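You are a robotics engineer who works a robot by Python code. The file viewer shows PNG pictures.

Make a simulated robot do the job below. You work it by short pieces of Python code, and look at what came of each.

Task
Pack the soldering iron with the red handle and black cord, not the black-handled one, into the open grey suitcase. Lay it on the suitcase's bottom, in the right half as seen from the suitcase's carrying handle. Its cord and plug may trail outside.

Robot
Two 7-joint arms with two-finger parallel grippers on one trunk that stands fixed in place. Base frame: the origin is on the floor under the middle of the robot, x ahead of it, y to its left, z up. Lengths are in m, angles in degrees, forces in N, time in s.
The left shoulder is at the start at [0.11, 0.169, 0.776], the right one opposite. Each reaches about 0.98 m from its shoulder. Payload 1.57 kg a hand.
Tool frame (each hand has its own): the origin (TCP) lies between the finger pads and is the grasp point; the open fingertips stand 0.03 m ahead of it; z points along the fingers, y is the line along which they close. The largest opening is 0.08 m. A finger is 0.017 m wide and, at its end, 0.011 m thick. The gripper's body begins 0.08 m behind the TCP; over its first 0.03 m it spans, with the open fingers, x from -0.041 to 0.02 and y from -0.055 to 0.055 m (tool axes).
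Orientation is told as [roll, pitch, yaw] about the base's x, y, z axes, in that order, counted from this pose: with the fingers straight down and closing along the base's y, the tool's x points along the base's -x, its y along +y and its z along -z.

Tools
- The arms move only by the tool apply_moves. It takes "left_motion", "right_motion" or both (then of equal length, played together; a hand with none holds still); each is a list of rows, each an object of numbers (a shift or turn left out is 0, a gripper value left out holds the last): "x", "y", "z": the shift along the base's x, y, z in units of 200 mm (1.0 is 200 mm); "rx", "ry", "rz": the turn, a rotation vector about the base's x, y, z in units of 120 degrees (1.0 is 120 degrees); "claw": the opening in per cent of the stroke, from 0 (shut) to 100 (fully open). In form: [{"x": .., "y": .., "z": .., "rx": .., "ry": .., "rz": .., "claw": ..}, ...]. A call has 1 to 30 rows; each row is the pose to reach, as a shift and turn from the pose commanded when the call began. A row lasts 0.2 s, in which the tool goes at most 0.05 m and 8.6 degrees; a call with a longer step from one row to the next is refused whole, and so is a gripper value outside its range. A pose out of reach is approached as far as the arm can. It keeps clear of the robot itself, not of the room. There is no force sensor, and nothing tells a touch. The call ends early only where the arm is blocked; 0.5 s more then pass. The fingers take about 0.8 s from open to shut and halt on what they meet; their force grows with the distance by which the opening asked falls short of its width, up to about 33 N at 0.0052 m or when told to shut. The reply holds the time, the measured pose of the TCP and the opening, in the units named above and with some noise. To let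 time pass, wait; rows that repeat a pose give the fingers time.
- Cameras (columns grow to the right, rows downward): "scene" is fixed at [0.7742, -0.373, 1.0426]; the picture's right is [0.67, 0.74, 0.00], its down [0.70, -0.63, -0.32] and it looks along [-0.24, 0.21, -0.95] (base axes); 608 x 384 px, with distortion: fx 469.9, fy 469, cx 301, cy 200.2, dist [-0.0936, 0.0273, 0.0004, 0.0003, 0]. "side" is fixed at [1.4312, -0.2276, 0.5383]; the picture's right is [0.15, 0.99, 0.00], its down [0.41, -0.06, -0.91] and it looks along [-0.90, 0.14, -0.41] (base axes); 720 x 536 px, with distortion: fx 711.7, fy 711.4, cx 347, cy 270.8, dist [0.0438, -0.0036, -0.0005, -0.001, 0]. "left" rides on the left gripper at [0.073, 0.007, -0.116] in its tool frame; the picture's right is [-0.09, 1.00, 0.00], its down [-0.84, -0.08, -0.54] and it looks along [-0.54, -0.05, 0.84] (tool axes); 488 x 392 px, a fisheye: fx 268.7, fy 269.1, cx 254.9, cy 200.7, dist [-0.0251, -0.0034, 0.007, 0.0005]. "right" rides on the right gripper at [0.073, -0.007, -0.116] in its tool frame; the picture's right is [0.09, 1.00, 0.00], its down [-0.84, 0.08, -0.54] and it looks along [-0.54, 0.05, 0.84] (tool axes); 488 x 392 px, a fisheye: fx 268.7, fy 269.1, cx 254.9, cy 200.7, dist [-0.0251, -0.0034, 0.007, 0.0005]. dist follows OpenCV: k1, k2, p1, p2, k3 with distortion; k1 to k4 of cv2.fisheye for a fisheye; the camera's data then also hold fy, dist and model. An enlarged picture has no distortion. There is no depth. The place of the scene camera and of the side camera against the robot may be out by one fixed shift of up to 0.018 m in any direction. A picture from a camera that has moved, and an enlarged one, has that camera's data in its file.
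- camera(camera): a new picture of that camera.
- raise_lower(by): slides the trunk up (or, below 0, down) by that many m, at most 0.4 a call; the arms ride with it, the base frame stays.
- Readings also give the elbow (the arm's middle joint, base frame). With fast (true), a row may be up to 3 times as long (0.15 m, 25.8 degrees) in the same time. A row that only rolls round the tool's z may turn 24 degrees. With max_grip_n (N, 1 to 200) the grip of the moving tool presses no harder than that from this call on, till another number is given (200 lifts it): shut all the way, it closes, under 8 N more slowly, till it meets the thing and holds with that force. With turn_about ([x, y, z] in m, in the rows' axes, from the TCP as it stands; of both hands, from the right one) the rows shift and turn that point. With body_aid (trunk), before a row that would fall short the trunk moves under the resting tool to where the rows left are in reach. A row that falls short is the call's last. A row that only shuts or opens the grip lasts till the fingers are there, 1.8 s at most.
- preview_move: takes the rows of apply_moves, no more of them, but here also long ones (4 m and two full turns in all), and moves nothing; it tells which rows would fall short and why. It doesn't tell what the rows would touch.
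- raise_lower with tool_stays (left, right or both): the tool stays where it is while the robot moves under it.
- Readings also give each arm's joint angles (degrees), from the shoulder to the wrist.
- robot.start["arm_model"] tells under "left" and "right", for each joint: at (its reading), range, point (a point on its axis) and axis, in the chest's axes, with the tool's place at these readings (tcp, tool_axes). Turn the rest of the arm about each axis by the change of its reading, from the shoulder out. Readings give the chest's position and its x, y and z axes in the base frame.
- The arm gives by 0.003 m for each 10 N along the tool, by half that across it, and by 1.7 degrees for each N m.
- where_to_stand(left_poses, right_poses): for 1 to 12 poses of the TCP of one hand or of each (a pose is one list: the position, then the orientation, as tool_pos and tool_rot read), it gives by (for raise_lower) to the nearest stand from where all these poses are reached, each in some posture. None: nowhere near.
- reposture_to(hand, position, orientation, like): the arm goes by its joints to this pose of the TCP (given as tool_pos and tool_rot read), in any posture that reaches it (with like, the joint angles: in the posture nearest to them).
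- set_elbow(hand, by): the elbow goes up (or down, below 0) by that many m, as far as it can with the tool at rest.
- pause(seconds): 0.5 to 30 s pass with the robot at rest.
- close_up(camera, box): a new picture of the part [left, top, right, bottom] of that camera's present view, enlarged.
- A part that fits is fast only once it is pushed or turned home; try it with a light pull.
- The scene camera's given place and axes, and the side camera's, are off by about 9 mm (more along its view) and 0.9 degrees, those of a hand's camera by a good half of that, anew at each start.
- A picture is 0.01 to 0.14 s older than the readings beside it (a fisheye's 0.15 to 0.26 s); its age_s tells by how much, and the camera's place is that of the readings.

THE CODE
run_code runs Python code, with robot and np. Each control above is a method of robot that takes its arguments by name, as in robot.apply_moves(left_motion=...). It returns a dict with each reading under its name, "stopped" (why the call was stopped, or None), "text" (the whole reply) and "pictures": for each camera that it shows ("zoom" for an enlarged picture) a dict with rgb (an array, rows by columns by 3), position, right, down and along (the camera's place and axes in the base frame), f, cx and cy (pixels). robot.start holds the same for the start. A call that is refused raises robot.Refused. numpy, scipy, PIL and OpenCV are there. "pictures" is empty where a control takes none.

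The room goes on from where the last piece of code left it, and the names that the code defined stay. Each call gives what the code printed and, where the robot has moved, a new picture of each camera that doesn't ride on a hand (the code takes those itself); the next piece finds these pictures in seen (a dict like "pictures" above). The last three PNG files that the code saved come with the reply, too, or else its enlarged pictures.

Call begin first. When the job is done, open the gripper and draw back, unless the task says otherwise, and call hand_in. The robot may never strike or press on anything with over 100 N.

Request:
begin()

```text
The code runs in /workdir/runs/start0.
t: 0.0
left_tool_pos: [0.507, 0.083, 0.2439]
left_tool_rot: [0.1, 0.0, 0.0]
left_opening: 0.0799
left_joint angles: [3.9, 7.2, -31.8, 26.6, -70.8, -39.4, -20.7]
left_elbow: [0.3255, 0.0176, 0.4644]
right_tool_pos: [0.5233, -0.298, 0.2675]
right_tool_rot: [-0.1, 0.1, 0.1]
right_opening: 0.0796
right_joint angles: [40.7, 8.8, -35.0, 23.8, -72.5, -39.4, -46.3]
right_elbow: [0.3891, -0.1607, 0.486]
trunk travel left (down, up): [-0.089, 0.801]
chest position: [0.002, 0.0013, 0.6906]
chest axes: [[1.0, 0.0, -0.0025], [0.0, 1.0, 0.0005], [0.0025, -0.0005, 1.0]]
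at 0 s; pictures: scene, side
```

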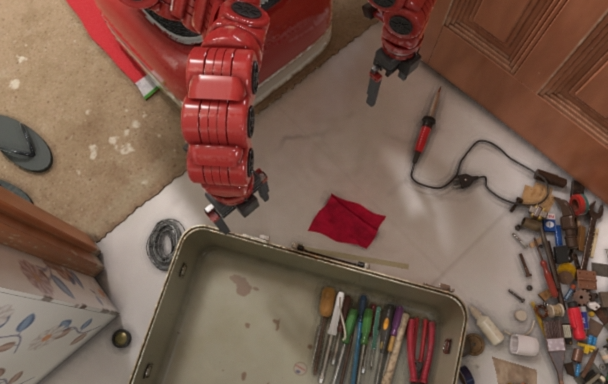

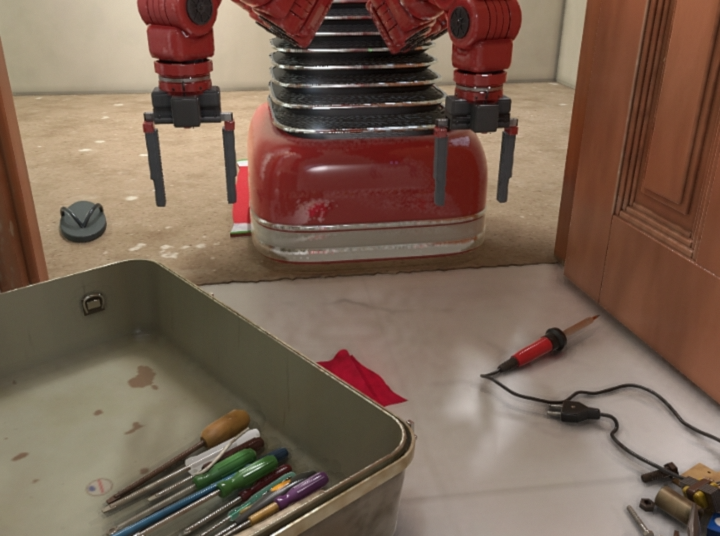

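```python
from PIL import Image
import cv2
def save(p,name,scale=1):
    im=Image.fromarray(p['rgb'])
    if scale!=1: im=im.resize((int(im.width*scale),int(im.height*scale)),Image.LANCZOS)
    im.save(name)
print(robot.start.keys())
print(robot.start['arm_model'])
for k,v in robot.start['pictures'].items():
    print(k,{a:b for a,b in v.items() if a!='rgb'})
S=robot.camera(camera='scene')['pictures']['scene']
save(S,'scene.png',2.5)
L=robot.camera(camera='left')['pictures']['left']
R=robot.camera(camera='right')['pictures']['right']
print({a:b for a,b in L.items() if a!='rgb'})
save(L,'l.png',2);save(R,'r.png',2)
```

```text
dict_keys(['stopped', 'text', 't', 'left_tool_pos', 'left_tool_rot', 'left_opening', 'left_joint angles', 'left_elbow', 'right_tool_pos', 'right_tool_rot', 'right_opening', 'right_joint angles', 'right_elbow', 'trunk travel left (down, up)', 'chest position', 'chest axes', 'pictures', 'arm_model'])
{'left': {'at': [3.91, 7.25, -31.85, 26.62, -70.77, -39.36, -20.66], 'range': [[-141.0, 141.0], [-24.0, 37.0], [-36.0, 36.0], [-17.0, 37.0], [-164.0, 164.0], [-39.0, 39.0], [-172.0, 172.0]], 'point': [[0.1081, 0.1698, 0.0857], [0.1302, 0.1711, -0.1121], [0.1718, 0.1435, -0.2109], [0.3256, 0.0159, -0.2261], [0.373, 0.0339, -0.1988], [0.5052, 0.0836, -0.2284], [0.5055, 0.0836, -0.2884]], 'axis': [[-0.0025, 0.0005, 1.0], [0.2045, -2.993, 0.002], [1.8516, 0.127, 0.7452], [-1.2122, -1.8575, 3.3287], [-0.8236, -0.3116, -0.4738], [1.0584, -2.8071, 0.0064], [-0.0041, 0.0007, 1.0]], 'slides': [False, False, False, False, False, False, False], 'tcp': [0.5061, 0.0835, -0.4434], 'tool_axes': [[-1.0, 0.0, -0.0041], [0.0, 1.0, -0.0007], [0.0041, -0.0007, -1.0]]}, 'right': {'at': [40.68, 8.81, -34.97, 23.83, -72.47, -39.36, -46.33], 'range': [[-141.0, 141.0], [-24.0, 37.0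], [-36.0, 36.0], [-17.0, 37.0], [-164.0, 164.0], [-39.0, 39.0], [-172.0, 172.0]], 'point': [[0.1081, -0.169, 0.0859], [0.1285, -0.1862, -0.1108], [0.1856, -0.1916, -0.2045], [0.3892, -0.1594, -0.2018], [0.4241, -0.1961, -0.1745], [0.5217, -0.2982, -0.2042], [0.5219, -0.2982, -0.2642]], 'axis': [[0.0025, -0.0005, -1.0], [-1.9555, -2.2751, -0.0037], [-1.356, 1.167, -0.8941], [0.3818, -2.1326, -3.3625], [0.6074, -0.6378, 0.4735], [-2.1697, -2.0717, -0.0075], [0.004, -0.0006, -1.0]], 'slides': [False, False, False, False, False, False, False], 'tcp': [0.5226, -0.2983, -0.4192], 'tool_axes': [[-1.0, 0.0, -0.004], [0.0, 1.0, -0.0006], [0.004, -0.0006, -1.0]]}}
scene {'position': array([ 0.7742, -0.373 ,  1.0426]), 'right': array([0.6698, 0.7426, 0.    ]), 'down': array([ 0.7038, -0.6348, -0.3189]), 'along': array([-0.2368,  0.2136, -0.9478]), 'f': 469.9, 'cx': 301.0, 'cy': 200.2, 'fy': 469.0, 'dist': array([-0.0936,  0.0273,  0.0004,  0.0003,  0.    ]), 'model': 'radial', 'age_s': 0.028}
right {'position': array([ 0.45  , -0.3049,  0.3823]), 'right': array([-9.180e-02,  9.957e-01,  5.000e-04]), 'down': array([0.8365, 0.0769, 0.5426]), 'along': array([ 0.5403,  0.0502, -0.84  ]), 'f': 268.7, 'cx': 254.9, 'cy': 200.7, 'fy': 269.1, 'dist': array([-0.0251, -0.0034,  0.007 ,  0.0005]), 'model': 'fisheye', 'age_s': 0.211}
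left {'position': array([0.4346, 0.0907, 0.3592]), 'right': array([9.200e-02, 9.957e-01, 6.000e-04]), 'down': array([ 0.8375, -0.0777,  0.5409]), 'along': array([ 0.5387, -0.0493, -0.8411]), 'f': 268.7, 'cx': 254.9, 'cy': 200.7, 'fy': 269.1, 'dist': array([-0.0251, -0.0034,  0.007 ,  0.0005]), 'model': 'fisheye', 'age_s': 0.225}
side {'position': array([ 1.4312, -0.2276,  0.5383]), 'right': array([0.1514, 0.9885, 0.    ]), 'down': array([ 0.4058, -0.0621, -0.9119]), 'along': array([-0.9013,  0.138 , -0.4105]), 'f': 711.7, 'cx': 347.0, 'cy': 270.8, 'fy': 711.4, 'dist': array([ 0.0438, -0.0036, -0.0005, -0.001 ,  0.    ]), 'model': 'radial', 'age_s': 0.028}
{'position': array([0.4346, 0.0907, 0.3592]), 'right': array([9.200e-02, 9.957e-01, 6.000e-04]), 'down': array([ 0.8375, -0.0777,  0.5409]), 'along': array([ 0.5387, -0.0493, -0.8411]), 'f': 268.7, 'cx': 254.9, 'cy': 200.7, 'fy': 269.1, 'dist': array([-0.0251, -0.0034,  0.007 ,  0.0005]), 'model': 'fisheye', 'age_s': 0.225}
at 0 s; pictures: scene.png, l.png, r.png
```

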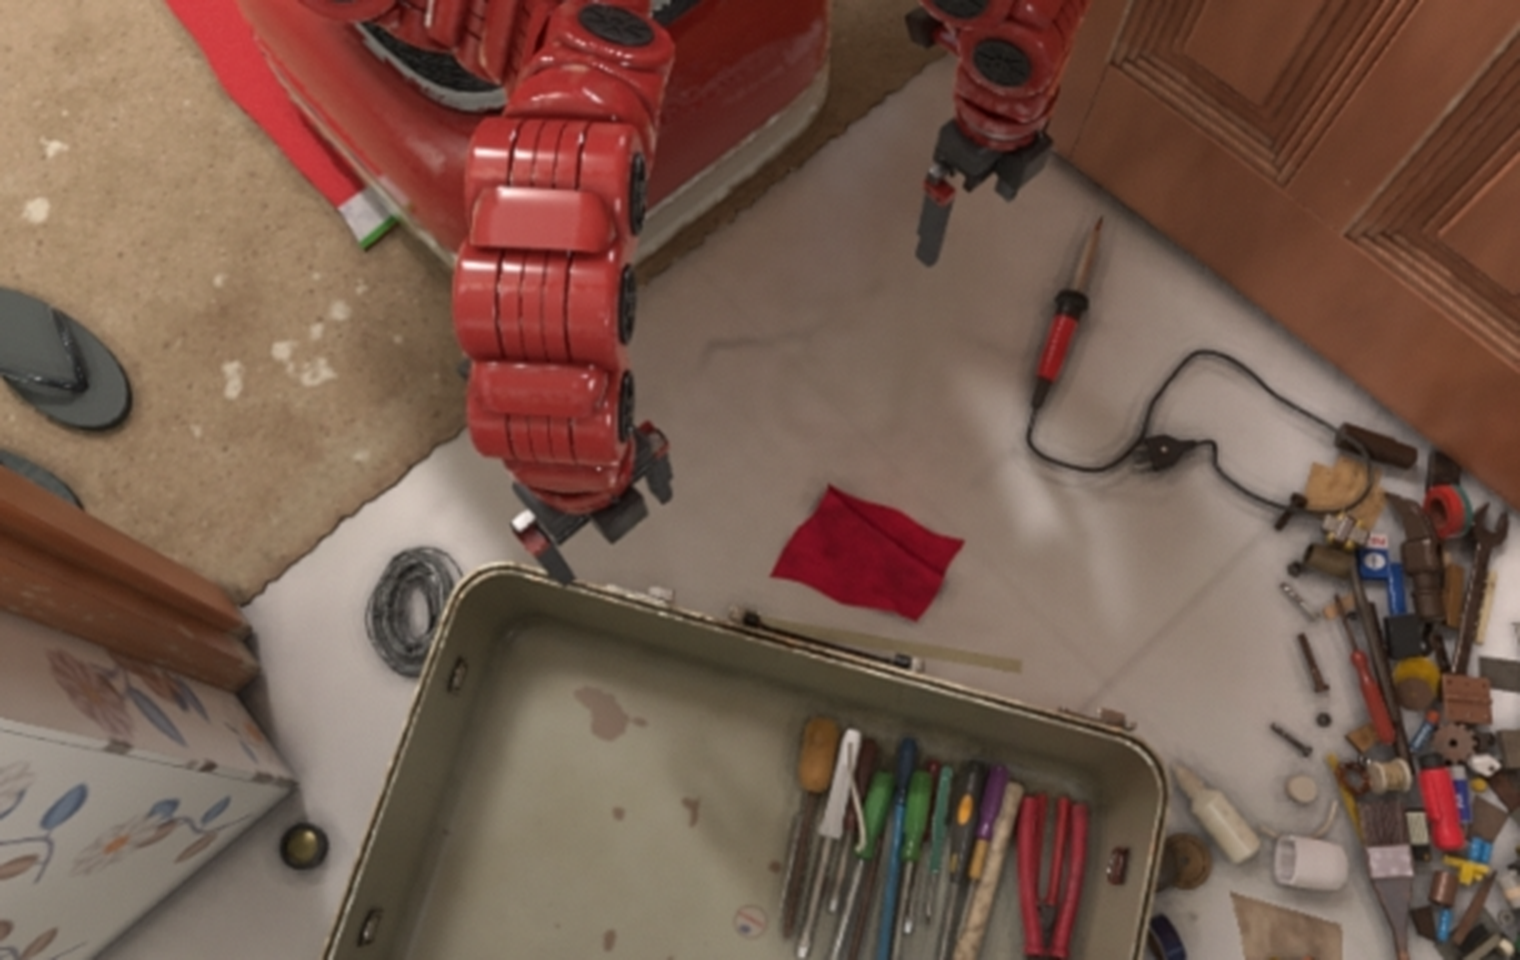

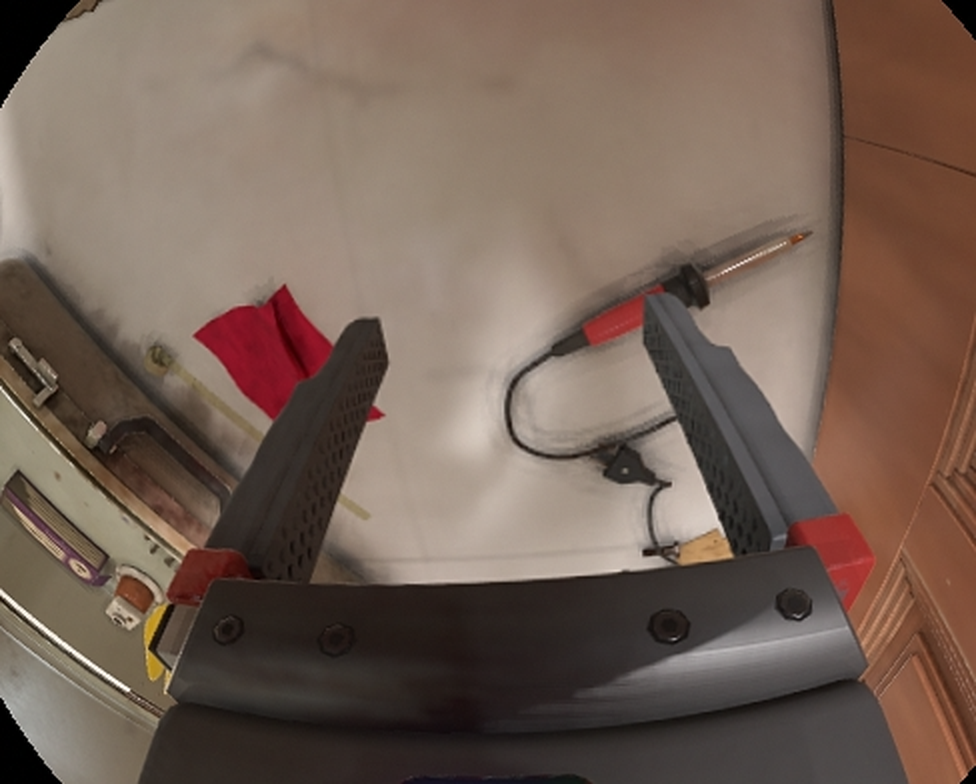

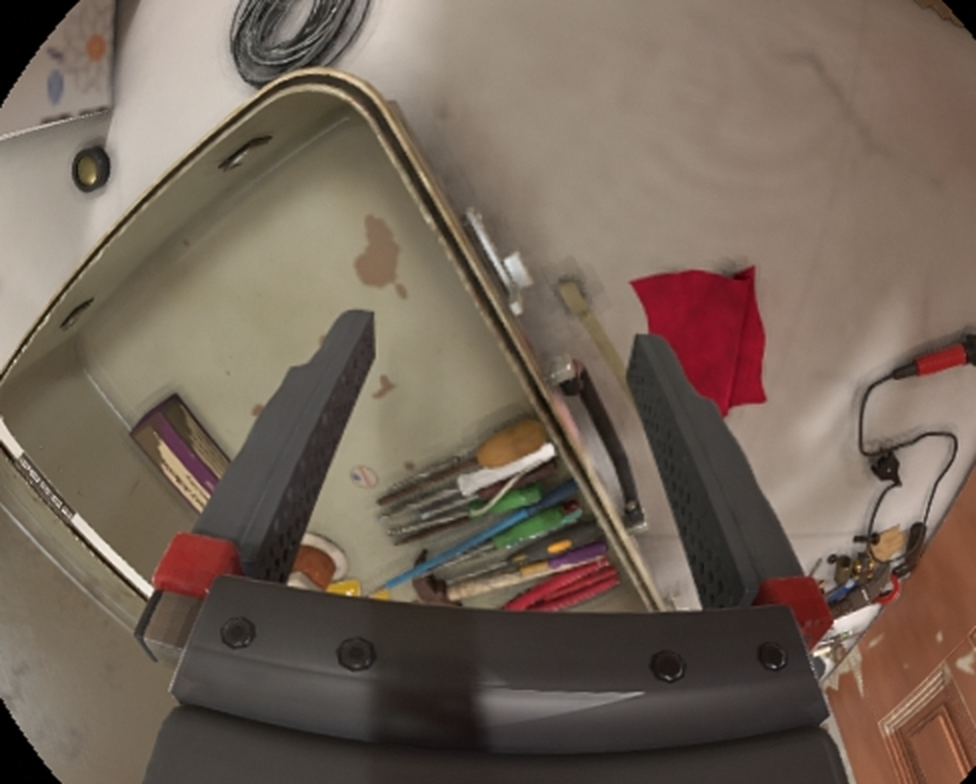

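```python
def ray(p,u,v):
    f=p['f'];fy=p.get('fy',f)
    K=np.array([[f,0,p['cx']],[0,fy,p['cy']],[0,0,1.]])
    pt=np.array([[[u,v]]],float)
    m=p.get('model')
    if m=='fisheye':
        x=cv2.fisheye.undistortPoints(pt,K,np.array(p['dist'],float))[0,0]
    elif m=='radial':
        x=cv2.undistortPoints(pt,K,np.array(p['dist'],float))[0,0]
    else:
        x=[(u-p['cx'])/f,(v-p['cy'])/fy]
    d=x[0]*np.array(p['right'])+x[1]*np.array(p['down'])+np.array(p['along'])
    return np.array(p['position']),d/np.linalg.norm(d)
def hit(p,u,v,z=0.):
    o,d=ray(p,u,v); return o+d*(z-o[2])/d[2]
def tri(*obs):
    A=np.zeros((3,3));b=np.zeros(3);rs=[]
    for p,u,v in obs:
        o,d=ray(p,u,v);M=np.eye(3)-np.outer(d,d);A+=M;b+=M@o;rs.append((o,M))
    X=np.linalg.solve(A,b)
    return X.round(4),[round(float(np.linalg.norm(M@(X-o))),4) for o,M in rs]
def proj(p,X):
    X=np.atleast_2d(np.array(X,float))-np.array(p['position'])
    c=np.stack([X@p['right'],X@p['down'],X@p['along']],1)
    f=p['f'];fy=p.get('fy',f)
    K=np.array([[f,0,p['cx']],[0,fy,p['cy']],[0,0,1.]])
    m=p.get('model')
    if m=='fisheye':
        r=np.hypot(c[:,0],c[:,1]);th=np.arctan2(r,c[:,2]);k=p['dist']
        td=th*(1+k[0]*th**2+k[1]*th**4+k[2]*th**6+k[3]*th**8)
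        s=td/np.maximum(r,1e-9)
        return np.stack([f*c[:,0]*s+p['cx'],fy*c[:,1]*s+p['cy']],1)
    d=np.array(p['dist'],float) if m=='radial' else np.zeros(5)
    return cv2.projectPoints(c.reshape(-1,1,3),np.zeros(3),np.zeros(3),K,d)[0].reshape(-1,2)
np.set_printoptions(precision=4,suppress=True)
D=robot.camera(camera='side')['pictures']['side']
S0,D0,L0,R0=S,D,L,R
z=robot.close_up(camera='scene',box=[400,70,608,250])['pictures']['zoom']; Z1=z
print(z['rgb'].shape,{a:b for a,b in z.items() if a!='rgb'})
save(z,'z1.png',2)
z=robot.close_up(camera='side',box=[470,290,720,536])['pictures']['zoom']; Z2=z
save(z,'z2.png',1.5)
z=robot.close_up(camera='scene',box=[490,150,608,250])['pictures']['zoom']; Z3=z
save(z,'z3.png',2)
print('tip',tri((S,1101/2.5,216/2.5),(D,598,316),(L,813/2,233/2)))
print('rear',tri((S,1036/2.5,405/2.5),(D,498,369),(L,553/2,351/2)))
print('plug',tri((S,1163/2.5,450/2.5),(D,575,411),(L,625/2,467/2)))
```

```text
(384, 608, 3) {'position': array([ 0.7742, -0.373 ,  1.0426]), 'right': array([0.6698, 0.7426, 0.    ]), 'down': array([ 0.7038, -0.6348, -0.3189]), 'along': array([-0.2368,  0.2136, -0.9478]), 'f': 959.0, 'cx': -78.4, 'cy': 278.2, 'age_s': 0.028}
tip (array([0.5296, 0.305 , 0.0268]), [0.0126, 0.0052, 0.0074])
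rear (array([0.6232, 0.1132, 0.0085]), [0.0132, 0.0051, 0.0085])
plug (array([0.7379, 0.1703, 0.0117]), [0.0115, 0.0031, 0.0085])
at 0 s; pictures: z1.png, z2.png, z3.png
```

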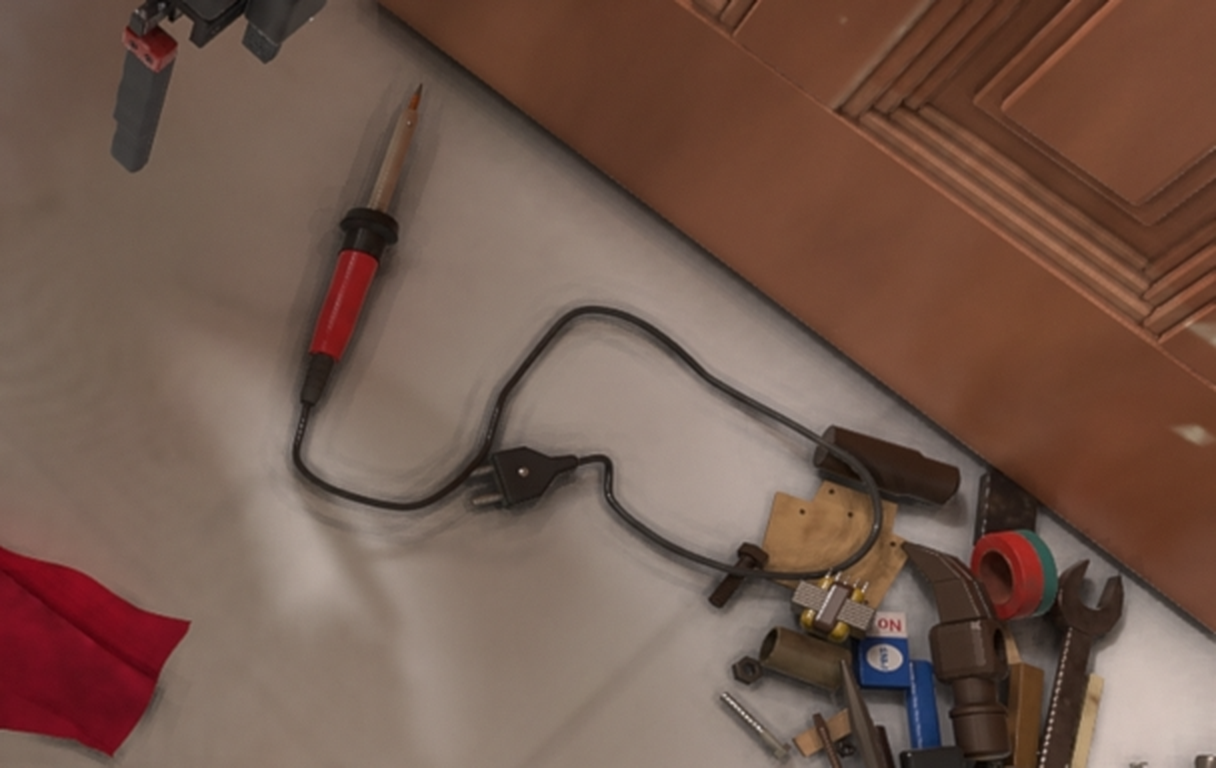

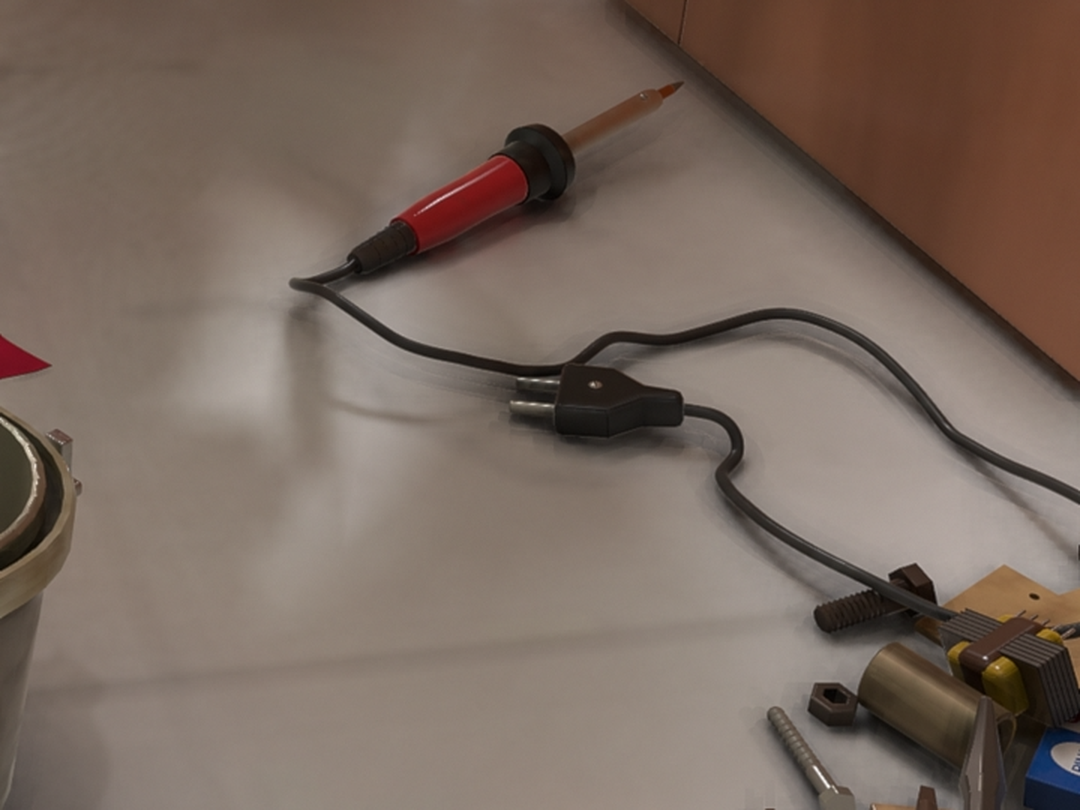

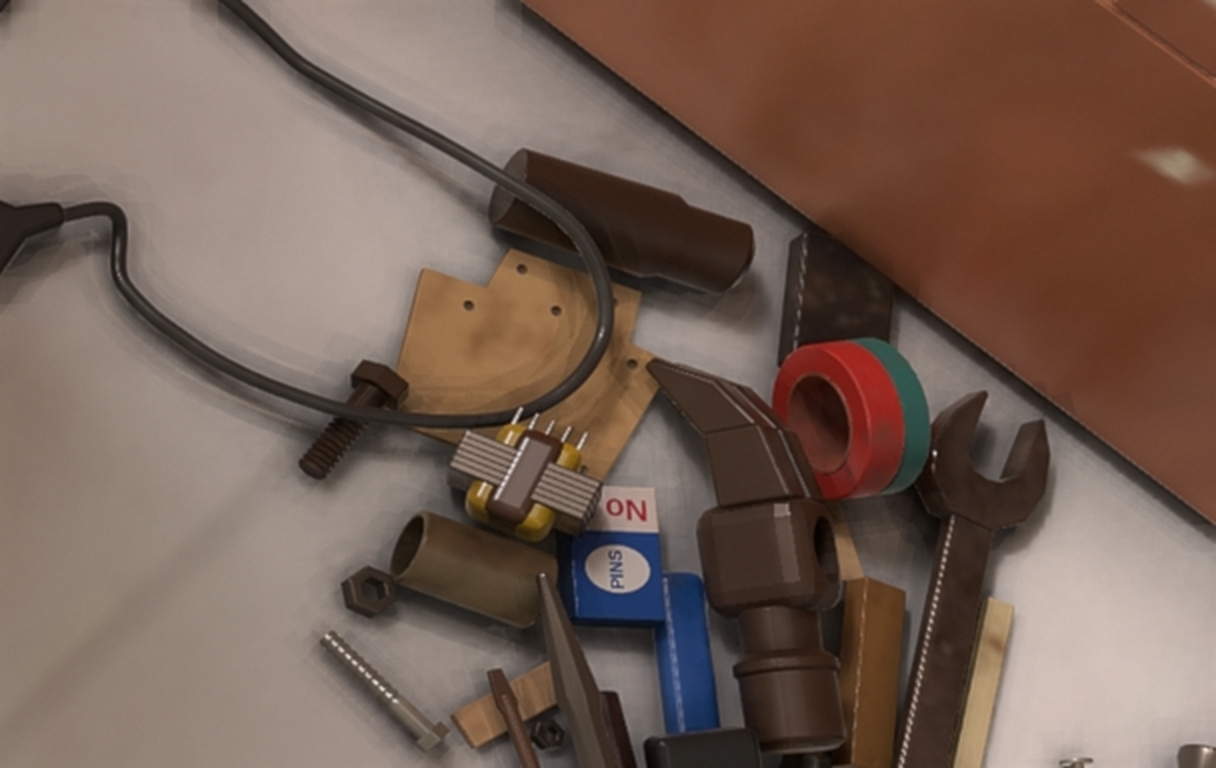

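```python
cp=[(310,402),(297,450),(320,487),(400,507),(450,487),(487,450),(505,395),(560,325),(595,310),(640,325),(710,378),(820,440),(865,475),(878,520),(850,565),(800,577),(730,570),(660,542),(612,505),(607,462),(578,461),(490,485)]
P=np.array([hit(Z1,u/2,v/2,0.01) for u,v in cp]);print(P, np.linalg.norm(np.diff(P,axis=0),axis=1).cumsum())
print('rim corner',tri((S,490/2.5,570/2.5),(D,145,260),(R,320/2,70/2)))
print('stain',tri((S,603/2.5,713/2.5),(D,143,377),(R,378/2,253/2)))
print('sticker',tri((S,751/2.5,921/2.5),(D,99,487),(R,363/2,476/2)))
print('latch',tri((S,458/2.5,675/2.5),(D,93,303),(R,245/2,153/2)))
print('cloth corner',tri((S,964/2.5,541/2.5),(D,408,401),(R,766/2,402/2),(L,384/2,415/2)))
print('cloth corner',tri((S,830/2.5,485/2.5),(D,344,349),(R,755/2,267/2),(L,285/2,284/2)))
print('corner 2',tri((S,1150/2.5,752/2.5),(D,413,432)))
for u,v in [(1060,155),(1250,290),(1520,510)]: print('door',hit(S,u/2.5,v/2.5,0))
for u,v in [(565,280),(720,404)]: print('door',hit(D,u,v,0))
z=robot.close_up(camera='scene',box=[100,200,480,384])['pictures']['zoom']; Z4=z
save(z,'z1.png',2)
z=robot.close_up(camera='scene',box=[440,220,608,384])['pictures']['zoom']; 
save(z,'z2.png',2)
```

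```text
[[0.6281 0.1258 0.01  ]
 [0.6439 0.0983 0.01  ]
 [0.6686 0.0915 0.01  ]
 [0.7077 0.1166 0.01  ]
 [0.7187 0.147  0.01  ]
 [0.7176 0.18   0.01  ]
 [0.7014 0.2137 0.01  ]
 [0.6931 0.2717 0.01  ]
 [0.7006 0.2945 0.01  ]
 [0.7249 0.3068 0.01  ]
 [0.7747 0.3111 0.01  ]
 [0.8427 0.328  0.01  ]
 [0.8739 0.3301 0.01  ]
 [0.8961 0.3137 0.01  ]
 [0.9025 0.2803 0.01  ]
 [0.8881 0.2536 0.01  ]
 [0.8588 0.2274 0.01  ]
 [0.8213 0.2109 0.01  ]
 [0.7883 0.2078 0.01  ]
 [0.769  0.2258 0.01  ]
 [0.7574 0.2139 0.01  ]
 [0.7332 0.165  0.01  ]] [0.0317 0.0573 0.1038 0.1361 0.1691 0.2064 0.265  0.2891 0.3163 0.3663
 0.4364 0.4676 0.4953 0.5293 0.5597 0.5989 0.6399 0.6731 0.6995 0.7162
 0.7707]
rim corner (array([ 0.4444, -0.3764,  0.1311]), [0.0126, 0.0055, 0.0169])
stain (array([ 0.5722, -0.3787,  0.0094]), [0.0092, 0.0028, 0.0118])
sticker (array([ 0.7884, -0.4006,  0.0091]), [0.0108, 0.0017, 0.0124])
latch (array([ 0.4849, -0.4463,  0.086 ]), [0.0067, 0.0039, 0.0092])
cloth corner (array([ 0.674 , -0.0322, -0.001 ]), [0.013, 0.0025, 0.0118, 0.0056])
cloth corner (array([ 0.548 , -0.0897,  0.0058]), [0.0148, 0.0086, 0.0112, 0.0055])
corner 2 (array([ 0.9049, -0.0812,  0.1315]), [0.004, 0.004])
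door [0.4447 0.3616 0.    ]
door [0.6845 0.3895 0.    ]
door [1.0191 0.4081 0.    ]
door [0.3479 0.332  0.    ]
door [0.7366 0.3659 0.    ]
at 0 s; pictures: z1.png, z2.png
```

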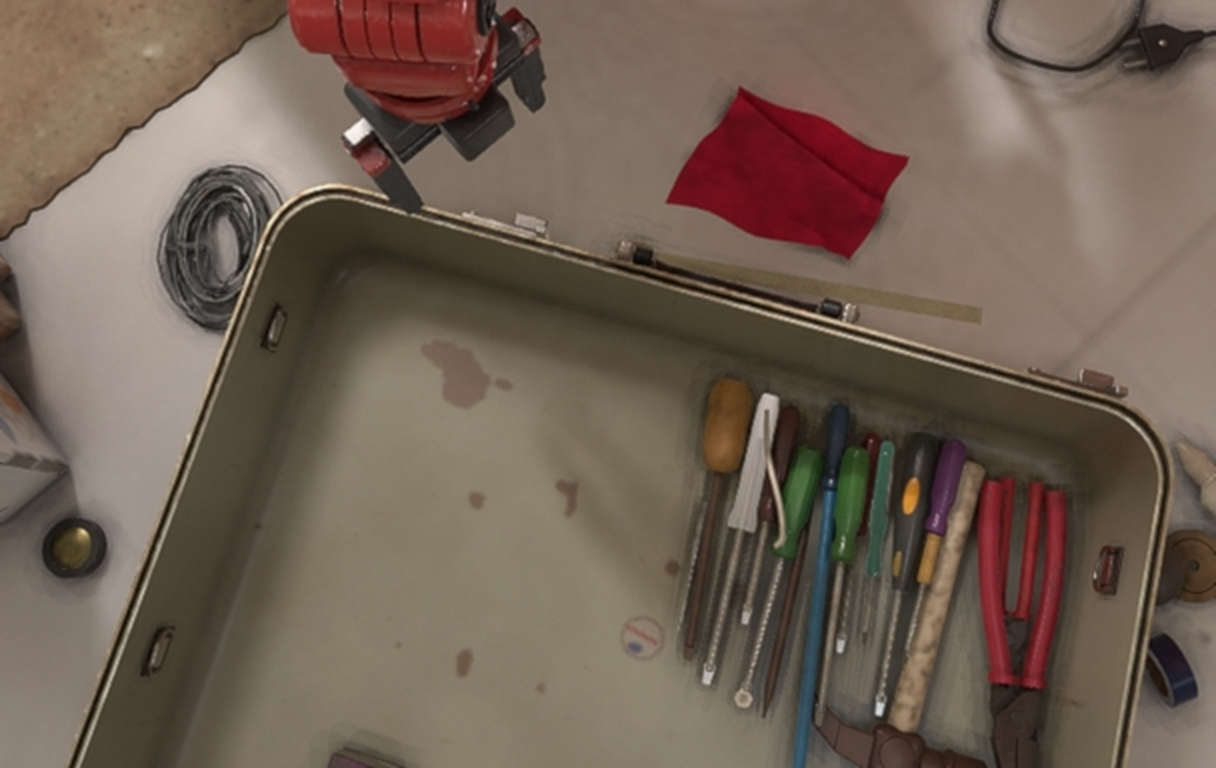

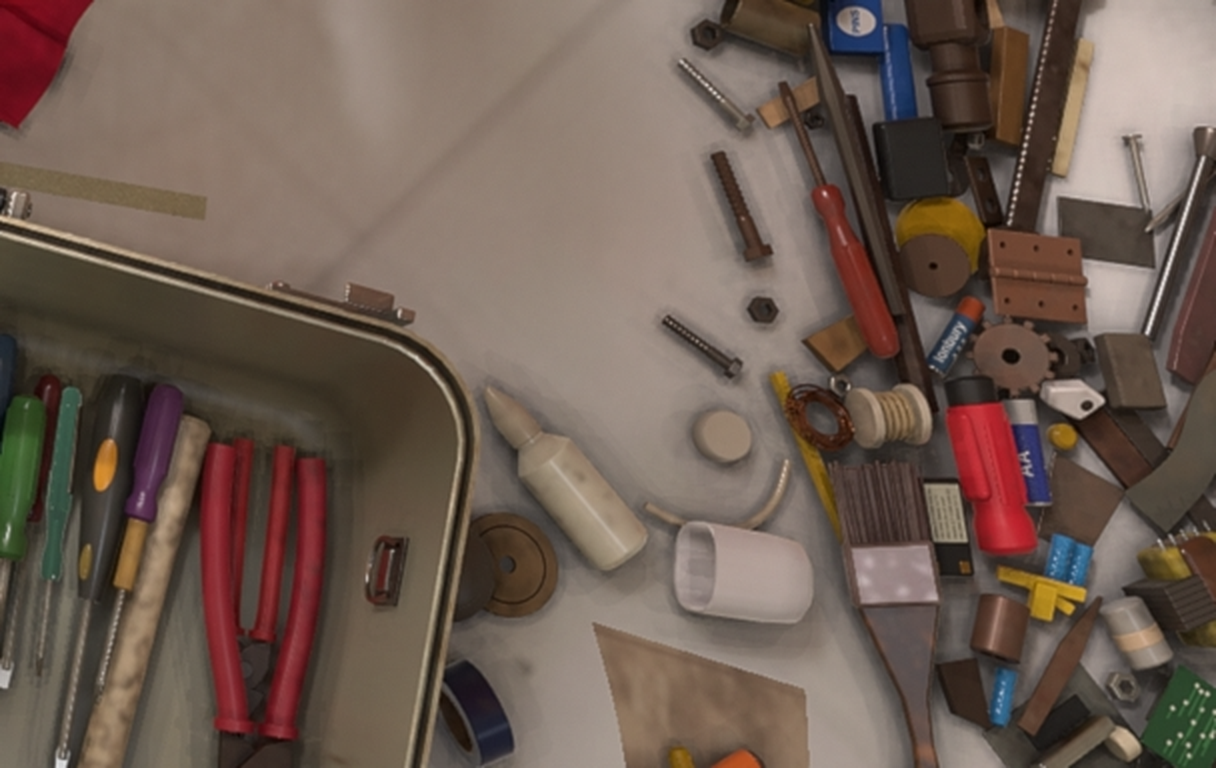

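```python
for name,pose in [('iron -64',[0.59,0.18,0.033,0,0,-64]),('iron 116',[0.59,0.18,0.033,0,0,116]),('case',[0.64,-0.41,0.04,0,0,70]),('case2',[0.64,-0.41,0.04,0,0,-110])]:
    for h in ['left','right']:
        try:
            r=robot.where_to_stand(**{h+'_poses':[pose]})
            print(name,h,r['text'])
        except Exception as e: print(name,h,e)
```

```text
iron -64 left by: 0.0
iron -64 right by: None
iron 116 left by: 0.0
iron 116 right by: None
case left by: None
case right by: None
case2 left by: None
case2 right by: None
at 0 s; pictures: scene, side
```

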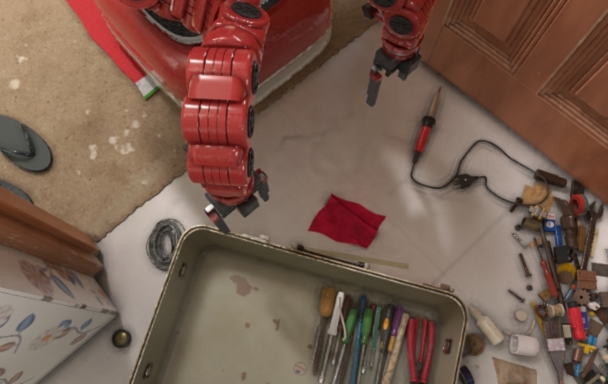

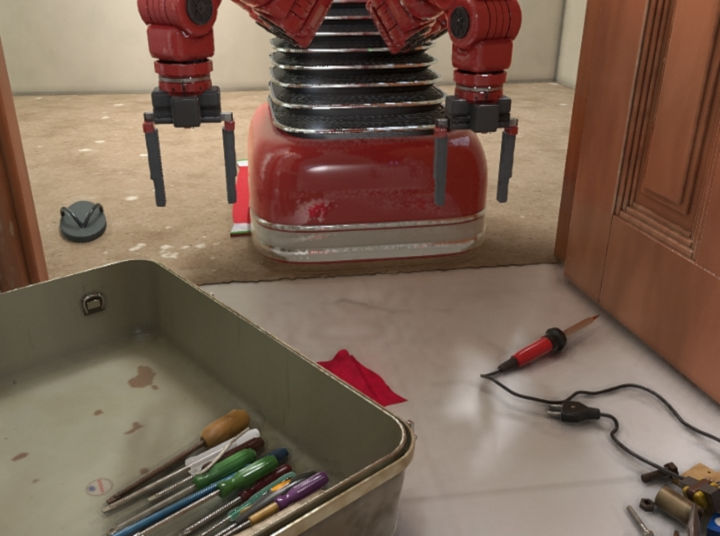

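```python
from scipy.spatial.transform import Rotation as Rot
from scipy.optimize import least_squares
AM=robot.start['arm_model']
R0t=np.diag([-1.,1,-1])
def rpy2R(r): return Rot.from_euler('xyz',r,degrees=True).as_matrix()@R0t
def R2rpy(M): return Rot.from_matrix(M@R0t.T).as_euler('xyz',degrees=True)
def fk(h,q,chest,axes=np.eye(3),pts=False):
    m=AM[h];Rm=np.eye(3);t=np.zeros(3);P=[]
    for i in range(7):
        a=np.array(m['axis'][i]);p=np.array(m['point'][i])
        P.append(Rm@p+t)
        Ri=Rot.from_rotvec(a*np.radians(q[i]-m['at'][i])).as_matrix()
        t=Rm@(p-Ri@p)+t;Rm=Rm@Ri
    A=np.array(axes).T
    pos=A@(Rm@np.array(m['tcp'])+t)+chest
    RR=A@Rm@np.array(m['tool_axes']).T
    if pts: return pos,RR,np.array(P)@A.T+chest
    return pos,RR
ch=np.array(robot.start['chest position'])
for h in AM:
    p,RR,PP=fk(h,robot.start[h+'_joint angles'],ch,robot.start['chest axes'],True);print(p,R2rpy(RR));print(PP)
import time
t=time.time()
for x,y in [(0.55,-0.38),(0.58,-0.38),(0.60,-0.38),(0.62,-0.38),(0.58,-0.42),(0.6,-0.42),(0.62,-0.35)]:
    for p in [0,-15,-30]:
        r=robot.where_to_stand(right_poses=[[x,y,0.04,0,p,-25]])
        print(x,y,p,r['text'],end=' | ')
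    print()
print(time.time()-t)
```

```text
[0.5056 0.0853 0.2448] [ 0.0773  0.2232 -0.0654]
[[0.1103 0.1711 0.7761]
 [0.1319 0.1725 0.5783]
 [0.173  0.1449 0.4792]
 [0.3268 0.0174 0.463 ]
 [0.3744 0.0353 0.4901]
 [0.5064 0.085  0.4598]
 [0.5062 0.0851 0.3998]]
[ 0.5231 -0.2961  0.2698] [0.1119 0.0677 0.0636]
[[ 0.1103 -0.1677  0.7761]
 [ 0.1302 -0.1849  0.5794]
 [ 0.187  -0.1902  0.4855]
 [ 0.3906 -0.158   0.4878]
 [ 0.4257 -0.1946  0.5149]
 [ 0.5234 -0.2966  0.4848]
 [ 0.5233 -0.2964  0.4248]]
0.55 -0.38 0 by: 0.0 | 0.55 -0.38 -15 by: 0.0 | 0.55 -0.38 -30 by: 0.0 | 
0.58 -0.38 0 by: None | 0.58 -0.38 -15 by: 0.0 | 0.58 -0.38 -30 by: 0.0 | 
0.6 -0.38 0 by: None | 0.6 -0.38 -15 by: 0.0 | 0.6 -0.38 -30 by: 0.0 | 
0.62 -0.38 0 by: None | 0.62 -0.38 -15 by: 0.0 | 0.62 -0.38 -30 by: 0.0 | 
0.58 -0.42 0 by: None | 0.58 -0.42 -15 by: 0.0 | 0.58 -0.42 -30 by: 0.0 | 
0.6 -0.42 0 by: None | 0.6 -0.42 -15 by: 0.0 | 0.6 -0.42 -30 by: 0.0 | 
0.62 -0.35 0 by: None | 0.62 -0.35 -15 by: 0.0 | 0.62 -0.35 -30 by: 0.0 | 
3.399245262145996
at 0 s; pictures: scene, side
```

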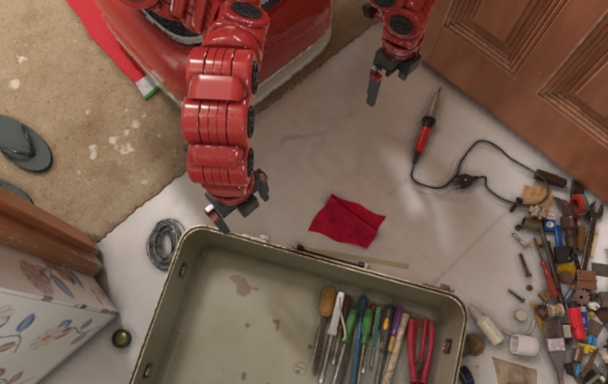

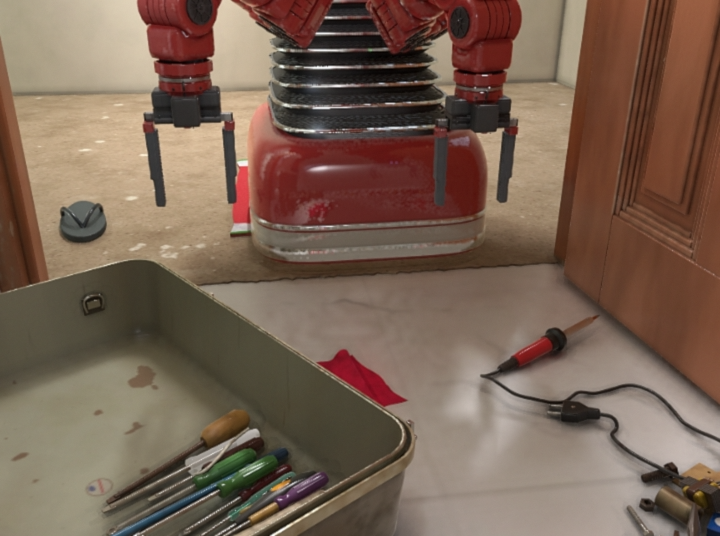

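```python
def ik(h,pos,Rm,chest,q0=None,tries=6,margin=0.5,w=0.0005):
    m=AM[h];lo=np.array(m['range'])[:,0]+margin;hi=np.array(m['range'])[:,1]-margin
    best=None;rng=np.random.default_rng(0)
    for k in range(tries):
        qs=np.clip(q0 if q0 is not None else m['at'],lo+1e-3,hi-1e-3) if k==0 else rng.uniform(lo,hi)
        def f(q):
            p,RR=fk(h,q,chest)
            return np.r_[p-pos,0.2*Rot.from_matrix(RR@Rm.T).as_rotvec()]
        s=least_squares(f,qs,bounds=(lo,hi),max_nfev=60)
        if best is None or s.cost<best.cost: best=s
        if np.sqrt(2*s.cost)<5e-4: break
    return best.x.round(1),round(float(np.sqrt(2*best.cost)),4)
# max wrist distance
for h in AM:
    best=0
    for e in np.arange(-17,37,2.):
        for q2 in [-20,-10,0,10,20,30]:
            q=np.array(AM[h]['at']);q[3]=e;q[1]=q2;q[2]=0
            _,_,PP=fk(h,q,ch,pts=True)
            d=np.linalg.norm(PP[5]-PP[0])
            if d>best: best=d;bq=q.copy()
    print(h,best,bq)
chl=ch-[0,0,0.089]
def tilt(Rm,direc,ang):
    # lean fingers toward horizontal direction direc
    d=np.array([np.cos(np.radians(direc)),np.sin(np.radians(direc)),0])
    ax=np.cross([0,0,-1],d)
    return Rot.from_rotvec(ax*np.radians(ang)).as_matrix()@Rm
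for a in [0,10,20,30,40]:
    print('iron R',a,ik('right',np.array([0.585,0.185,0.033]),tilt(rpy2R([0,0,-64]),26,a),chl,tries=3))
    print('case R',a,ik('right',np.array([0.62,-0.41,0.04]),tilt(rpy2R([0,0,65]),-25,a),chl,tries=3))
```

```text
left 0.6604365696590699 [  3.91 -10.     0.    11.   -70.77 -39.36 -20.66]
right 0.6649956541677775 [ 40.68 -10.     0.     9.   -72.47 -39.36 -46.33]
iron R 0 (array([-23.8,  12.9,  -7.1,  13.1,  -9.4, -25.3,  96.3]), 0.091)
case R 0 (array([ 38.2,  13. ,  -7.2,  13. ,  -9.9, -26.5, -94.6]), 0.0697)
iron R 10 (array([-24.6,  12.4,  -7. ,  13.1, -10.6, -23. ,  96.8]), 0.0707)
case R 10 (array([ 38.4,  12.5,  -7.1,  13.1,  -9.5, -24.2, -95. ]), 0.048)
iron R 20 (array([-26.8,  11.8,  -2.1,  -0.8, 163.4,   1.8, -71.9]), 0.053)
case R 20 (array([ 38.6,  11.8,  -7. ,  13.1,  -9. , -21.5, -95.7]), 0.0281)
iron R 30 (array([-29.3,  10.9,  -0.2,  -0.2, 159.8,  -0.7, -66.9]), 0.0389)
case R 30 (array([ 39. ,  11. ,  -7. ,  13.1,  -8.1, -18.4, -96.8]), 0.0111)
iron R 40 (array([-28. ,   9.9,  -6.6,  13.3, -18. , -14.2, 102.3]), 0.0275)
case R 40 (array([ 47. ,   9.2, -12.7,  12.7, -16.6, -14. , -99.2]), 0.0)
at 0 s; pictures: none, as the robot has not moved
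```

```python
def wts(h,pos,Rm):
    r=robot.where_to_stand(**{h+'_poses':[list(map(float,pos))+list(map(float,R2rpy(Rm)))]})
    return r['text'].strip()
for a in [0,10,15,20,25,30,40]:
    print(a,'iron R',wts('right',[0.585,0.185,0.033],tilt(rpy2R([0,0,-64]),26,a)),wts('right',[0.585,0.185,0.033],tilt(rpy2R([0,0,116]),26,a)),
      '| case R',wts('right',[0.62,-0.41,0.04],tilt(rpy2R([0,0,65]),-25,a)),wts('right',[0.65,-0.41,0.04],tilt(rpy2R([0,0,65]),-25,a)),
      '| case L',wts('left',[0.62,-0.36,0.04],tilt(rpy2R([0,0,65]),-45,a)))
state={k:v for k,v in robot.start.items()}
def rowto(h,pos,Rm,st):
    p0=np.array(st[h+'_tool_pos']);Ra=rpy2R(st[h+'_tool_rot'])
    d=(np.array(pos)-p0)/0.2;rv=Rot.from_matrix(Rm@Ra.T).as_rotvec(degrees=True)/120
    return dict(x=float(d[0]),y=float(d[1]),z=float(d[2]),rx=float(rv[0]),ry=float(rv[1]),rz=float(rv[2]))
print(robot.preview_move(right_motion=[rowto('right',[0.62,-0.41,0.04],tilt(rpy2R([0,0,65]),-25,20),state)])['text'])
print(robot.preview_move(left_motion=[rowto('left',[0.585,0.185,0.033],rpy2R([0,0,-64]),state)])['text'])
```

```text
0 iron R by: None by: None | case R by: None by: None | case L by: None
10 iron R by: None by: None | case R by: None by: None | case L by: None
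15 iron R by: None by: None | case R by: None by: None | case L by: None
20 iron R by: None by: None | case R by: 0.0 by: None | case L by: None
25 iron R by: None by: None | case R by: 0.0 by: None | case L by: None
30 iron R by: None by: None | case R by: 0.0 by: None | case L by: None
40 iron R by: None by: None | case R by: 0.0 by: 0.0 | case L by: None
every row is in reach
every row is in reach
at 0 s; pictures: scene, side
```

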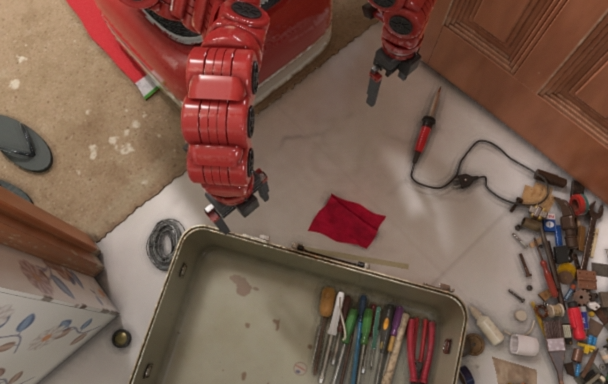

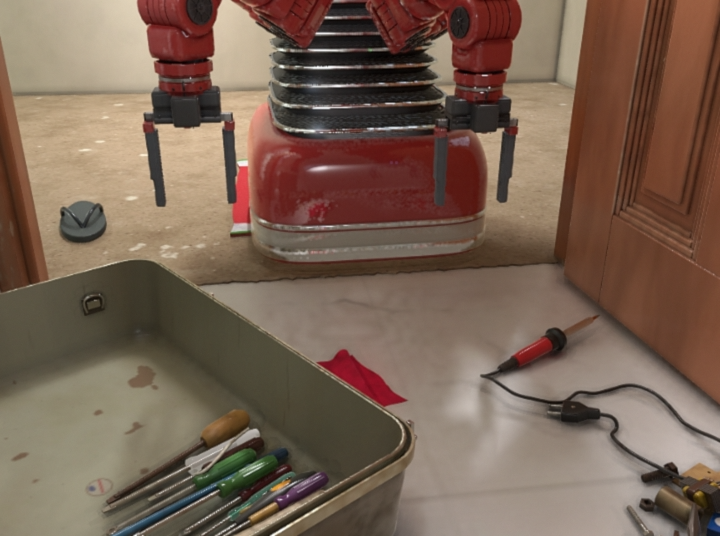

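```python
from scipy.spatial.transform import Slerp
def upd(r):
    for k,v in r.items():
        if k not in('pictures','text'): state[k]=v
    return r
def show(h=None):
    for hh in ([h] if h else ['left','right']):
        print(hh,'pos',state[hh+'_tool_pos'],'rot',state[hh+'_tool_rot'],'open',state[hh+'_opening'],'elbow',state[hh+'_elbow'],'q',state[hh+'_joint angles'])
    print('t',state['t'],'chest',state['chest position'],'stopped',state.get('stopped'))
def path_rows(h,wps,step=0.025,rstep=6.):
    p0=np.array(state[h+'_tool_pos']);Ra=rpy2R(state[h+'_tool_rot']);rows=[]
    for pos,Rb in wps:
        pos=np.array(pos,float)
        if Rb is None: Rb=Ra
        rv=Rot.from_matrix(Rb@Ra.T).as_rotvec()
        n=max(1,int(np.ceil(max(np.linalg.norm(pos-p0)/step,np.degrees(np.linalg.norm(rv))/rstep))))
        for i in range(1,n+1):
            s=i/n
            rows.append((p0+(pos-p0)*s,Rot.from_rotvec(rv*s).as_matrix()@Ra))
        p0,Ra=pos,Rb
    return rows
def move(h,wps,step=0.025,rstep=6.,claw=None,check=True,**kw):
    P=path_rows(h,wps,step,rstep)
    while P:
        part,P=P[:30],P[30:]
        rows=[rowto(h,p,Rm,state) for p,Rm in part]
        if claw is not None:
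            for r in rows: r['claw']=claw
        if check:
            t=robot.preview_move(**{h+'_motion':rows})['text']
            if 'every row is in reach' not in t:
                print('PREVIEW:',t); return False
        r=upd(robot.apply_moves(**{h+'_motion':rows},**kw))
        if r['stopped']:
            print(r['text']); return False
    show(h); return True
def grip(h,claw,n=1,**kw):
    r=upd(robot.apply_moves(**{h+'_motion':[{'claw':claw}]*n},**kw)); show(h); return r
def cam(c,name=None,scale=2):
    p=robot.camera(camera=c)['pictures'][c]
    if name: save(p,name,scale)
    return p
move('left',[([0.57,0.16,0.16],rpy2R([0,0,-64]))])
upd(robot.pause(seconds=0.5))
L1=cam('left','l.png')
```

```text
left pos [0.5712, 0.1587, 0.1607] rot [-0.1, 0.0, -63.9] open 0.0799 elbow [0.3801, 0.1091, 0.4228] q [31.2, 8.2, -28.6, 17.6, -51.8, -34.4, -78.5]
t 3.8 chest [0.0016, -0.0002, 0.6855] stopped None
at 4 s; pictures: scene, side, l.png
```

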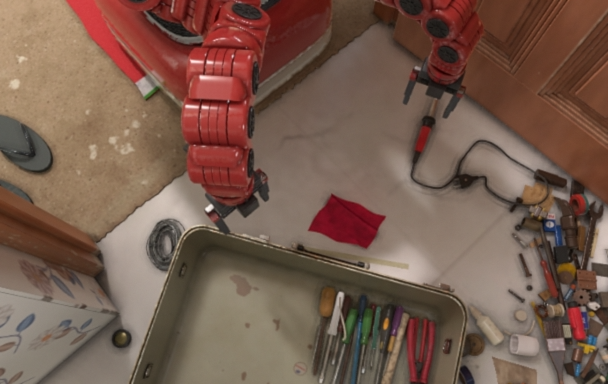

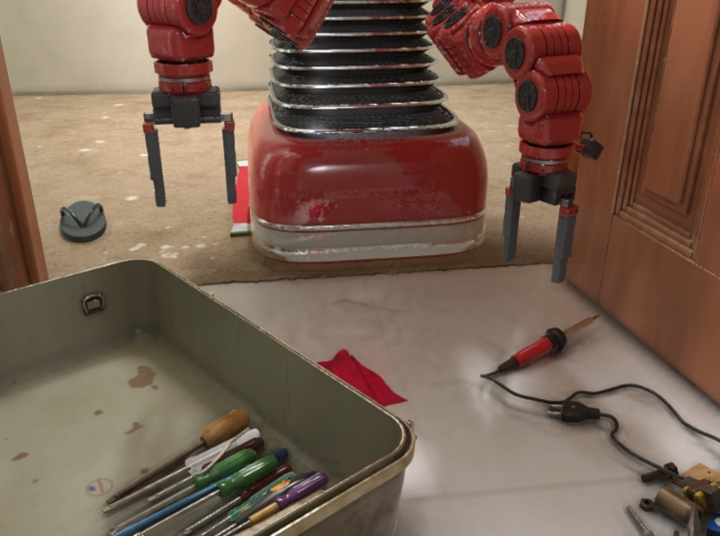

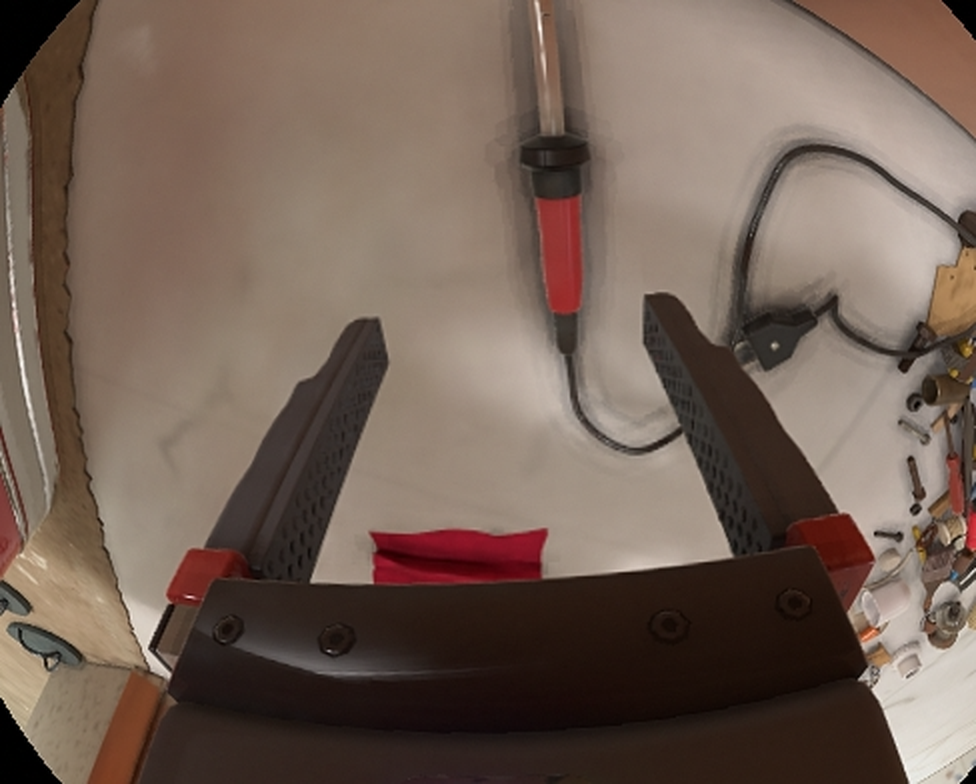

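```python
print('rear',tri((L0,553/2,351/2),(L1,567/2,353/2)), hit(L1,567/2,353/2,0.008))
print('red rear',tri((L0,586/2,335/2),(L1,565/2,313/2)), hit(L1,565/2,313/2,0.011))
print('red front',hit(L1,559/2,198/2,0.015))
print('collar',tri((L0,695/2,285/2),(L1,555/2,152/2)), hit(L1,555/2,152/2,0.017))
print('shaft',hit(L1,542/2,2/2,0.022), 'tip L0',hit(L0,813/2,233/2,0.026))
print('plug',tri((L0,625/2,467/2),(L1,775/2,346/2)))
print('cloth',tri((L0,285/2,284/2),(L1,371/2,532/2)),tri((L0,384/2,415/2),(L1,549/2,529/2)))
def toolpts(h,pts): return np.array(state[h+'_tool_pos'])+np.array(pts)@rpy2R(state[h+'_tool_rot']).T
print(proj(L1,toolpts('left',[[0.0085,-0.04,0.03],[-0.0085,-0.04,0.03],[0.0085,0.04,0.03],[-0.0085,0.04,0.03],[0,0,0.03],[0,0,0]]))*2)
D1=seen['side'];S1=seen['scene']
print(proj(D1,toolpts('left',[[0,-0.045,0.03],[0,0.045,0.03]])),proj(S1,toolpts('left',[[0,-0.045,0.03],[0,0.045,0.03]])))
print(proj(D1,toolpts('right',[[0,-0.045,0.03],[0,0.045,0.03]])))
```

```text
rear (array([ 0.6262,  0.1057, -0.003 ]), [0.0018, 0.0018]) [0.6246 0.1095 0.008 ]
red rear (array([0.6132, 0.1305, 0.0013]), [0.0024, 0.0024]) [0.613  0.1327 0.011 ]
red front [0.585 0.19  0.015]
collar (array([0.5739, 0.2112, 0.0084]), [0.0015, 0.0015]) [0.5743 0.2109 0.017 ]
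shaft [0.5414 0.2775 0.022 ] tip L0 [0.5274 0.297  0.026 ]
plug (array([0.7409, 0.1632, 0.0058]), [0.0025, 0.0025])
cloth (array([ 0.5495, -0.0943, -0.009 ]), [0.0019, 0.0019]) (array([ 0.6776, -0.0394, -0.0106]), [0.002, 0.002])
[[374.7117 336.3656]
 [385.7013 383.8324]
 [637.8111 314.569 ]
 [636.6731 364.1705]
 [507.2571 349.3137]
 [506.5367 402.9149]]
[[503.3442 259.2431]
 [552.6013 281.0129]] [[399.1013 107.4442]
 [437.9085 121.2097]]
[[152.6211 203.7964]
 [223.2846 200.661 ]]
at 4 s; pictures: none, as the robot has not moved
```

```python
Rg=rpy2R([0,0,-63.7])
move('left',[([0.590,0.173,0.12],Rg),([0.590,0.173,0.07],Rg)],claw=70)
upd(robot.pause(seconds=0.5))
L2=cam('left','l.png')
print(proj(L2,toolpts('left',[[0,0,0.03],[0,0,0],[0,0,0.056]]))*2)
z=robot.close_up(camera='side',box=[450,220,650,420])['pictures']['zoom'];save(z,'z1.png',1.3)
```

```text
left pos [0.5885, 0.1744, 0.0707] rot [-0.4, 0.2, -64.0] open 0.056 elbow [0.4068, 0.176, 0.3914] q [38.6, 12.5, -22.7, 7.6, -35.2, -26.7, -63.9]
t 5.7 chest [0.0017, -0.0001, 0.6855] stopped None
[[507.0763 342.5675]
 [506.7377 395.5617]
 [507.3023 308.9448]]
at 6 s; pictures: scene, side, l.png, z1.png
```

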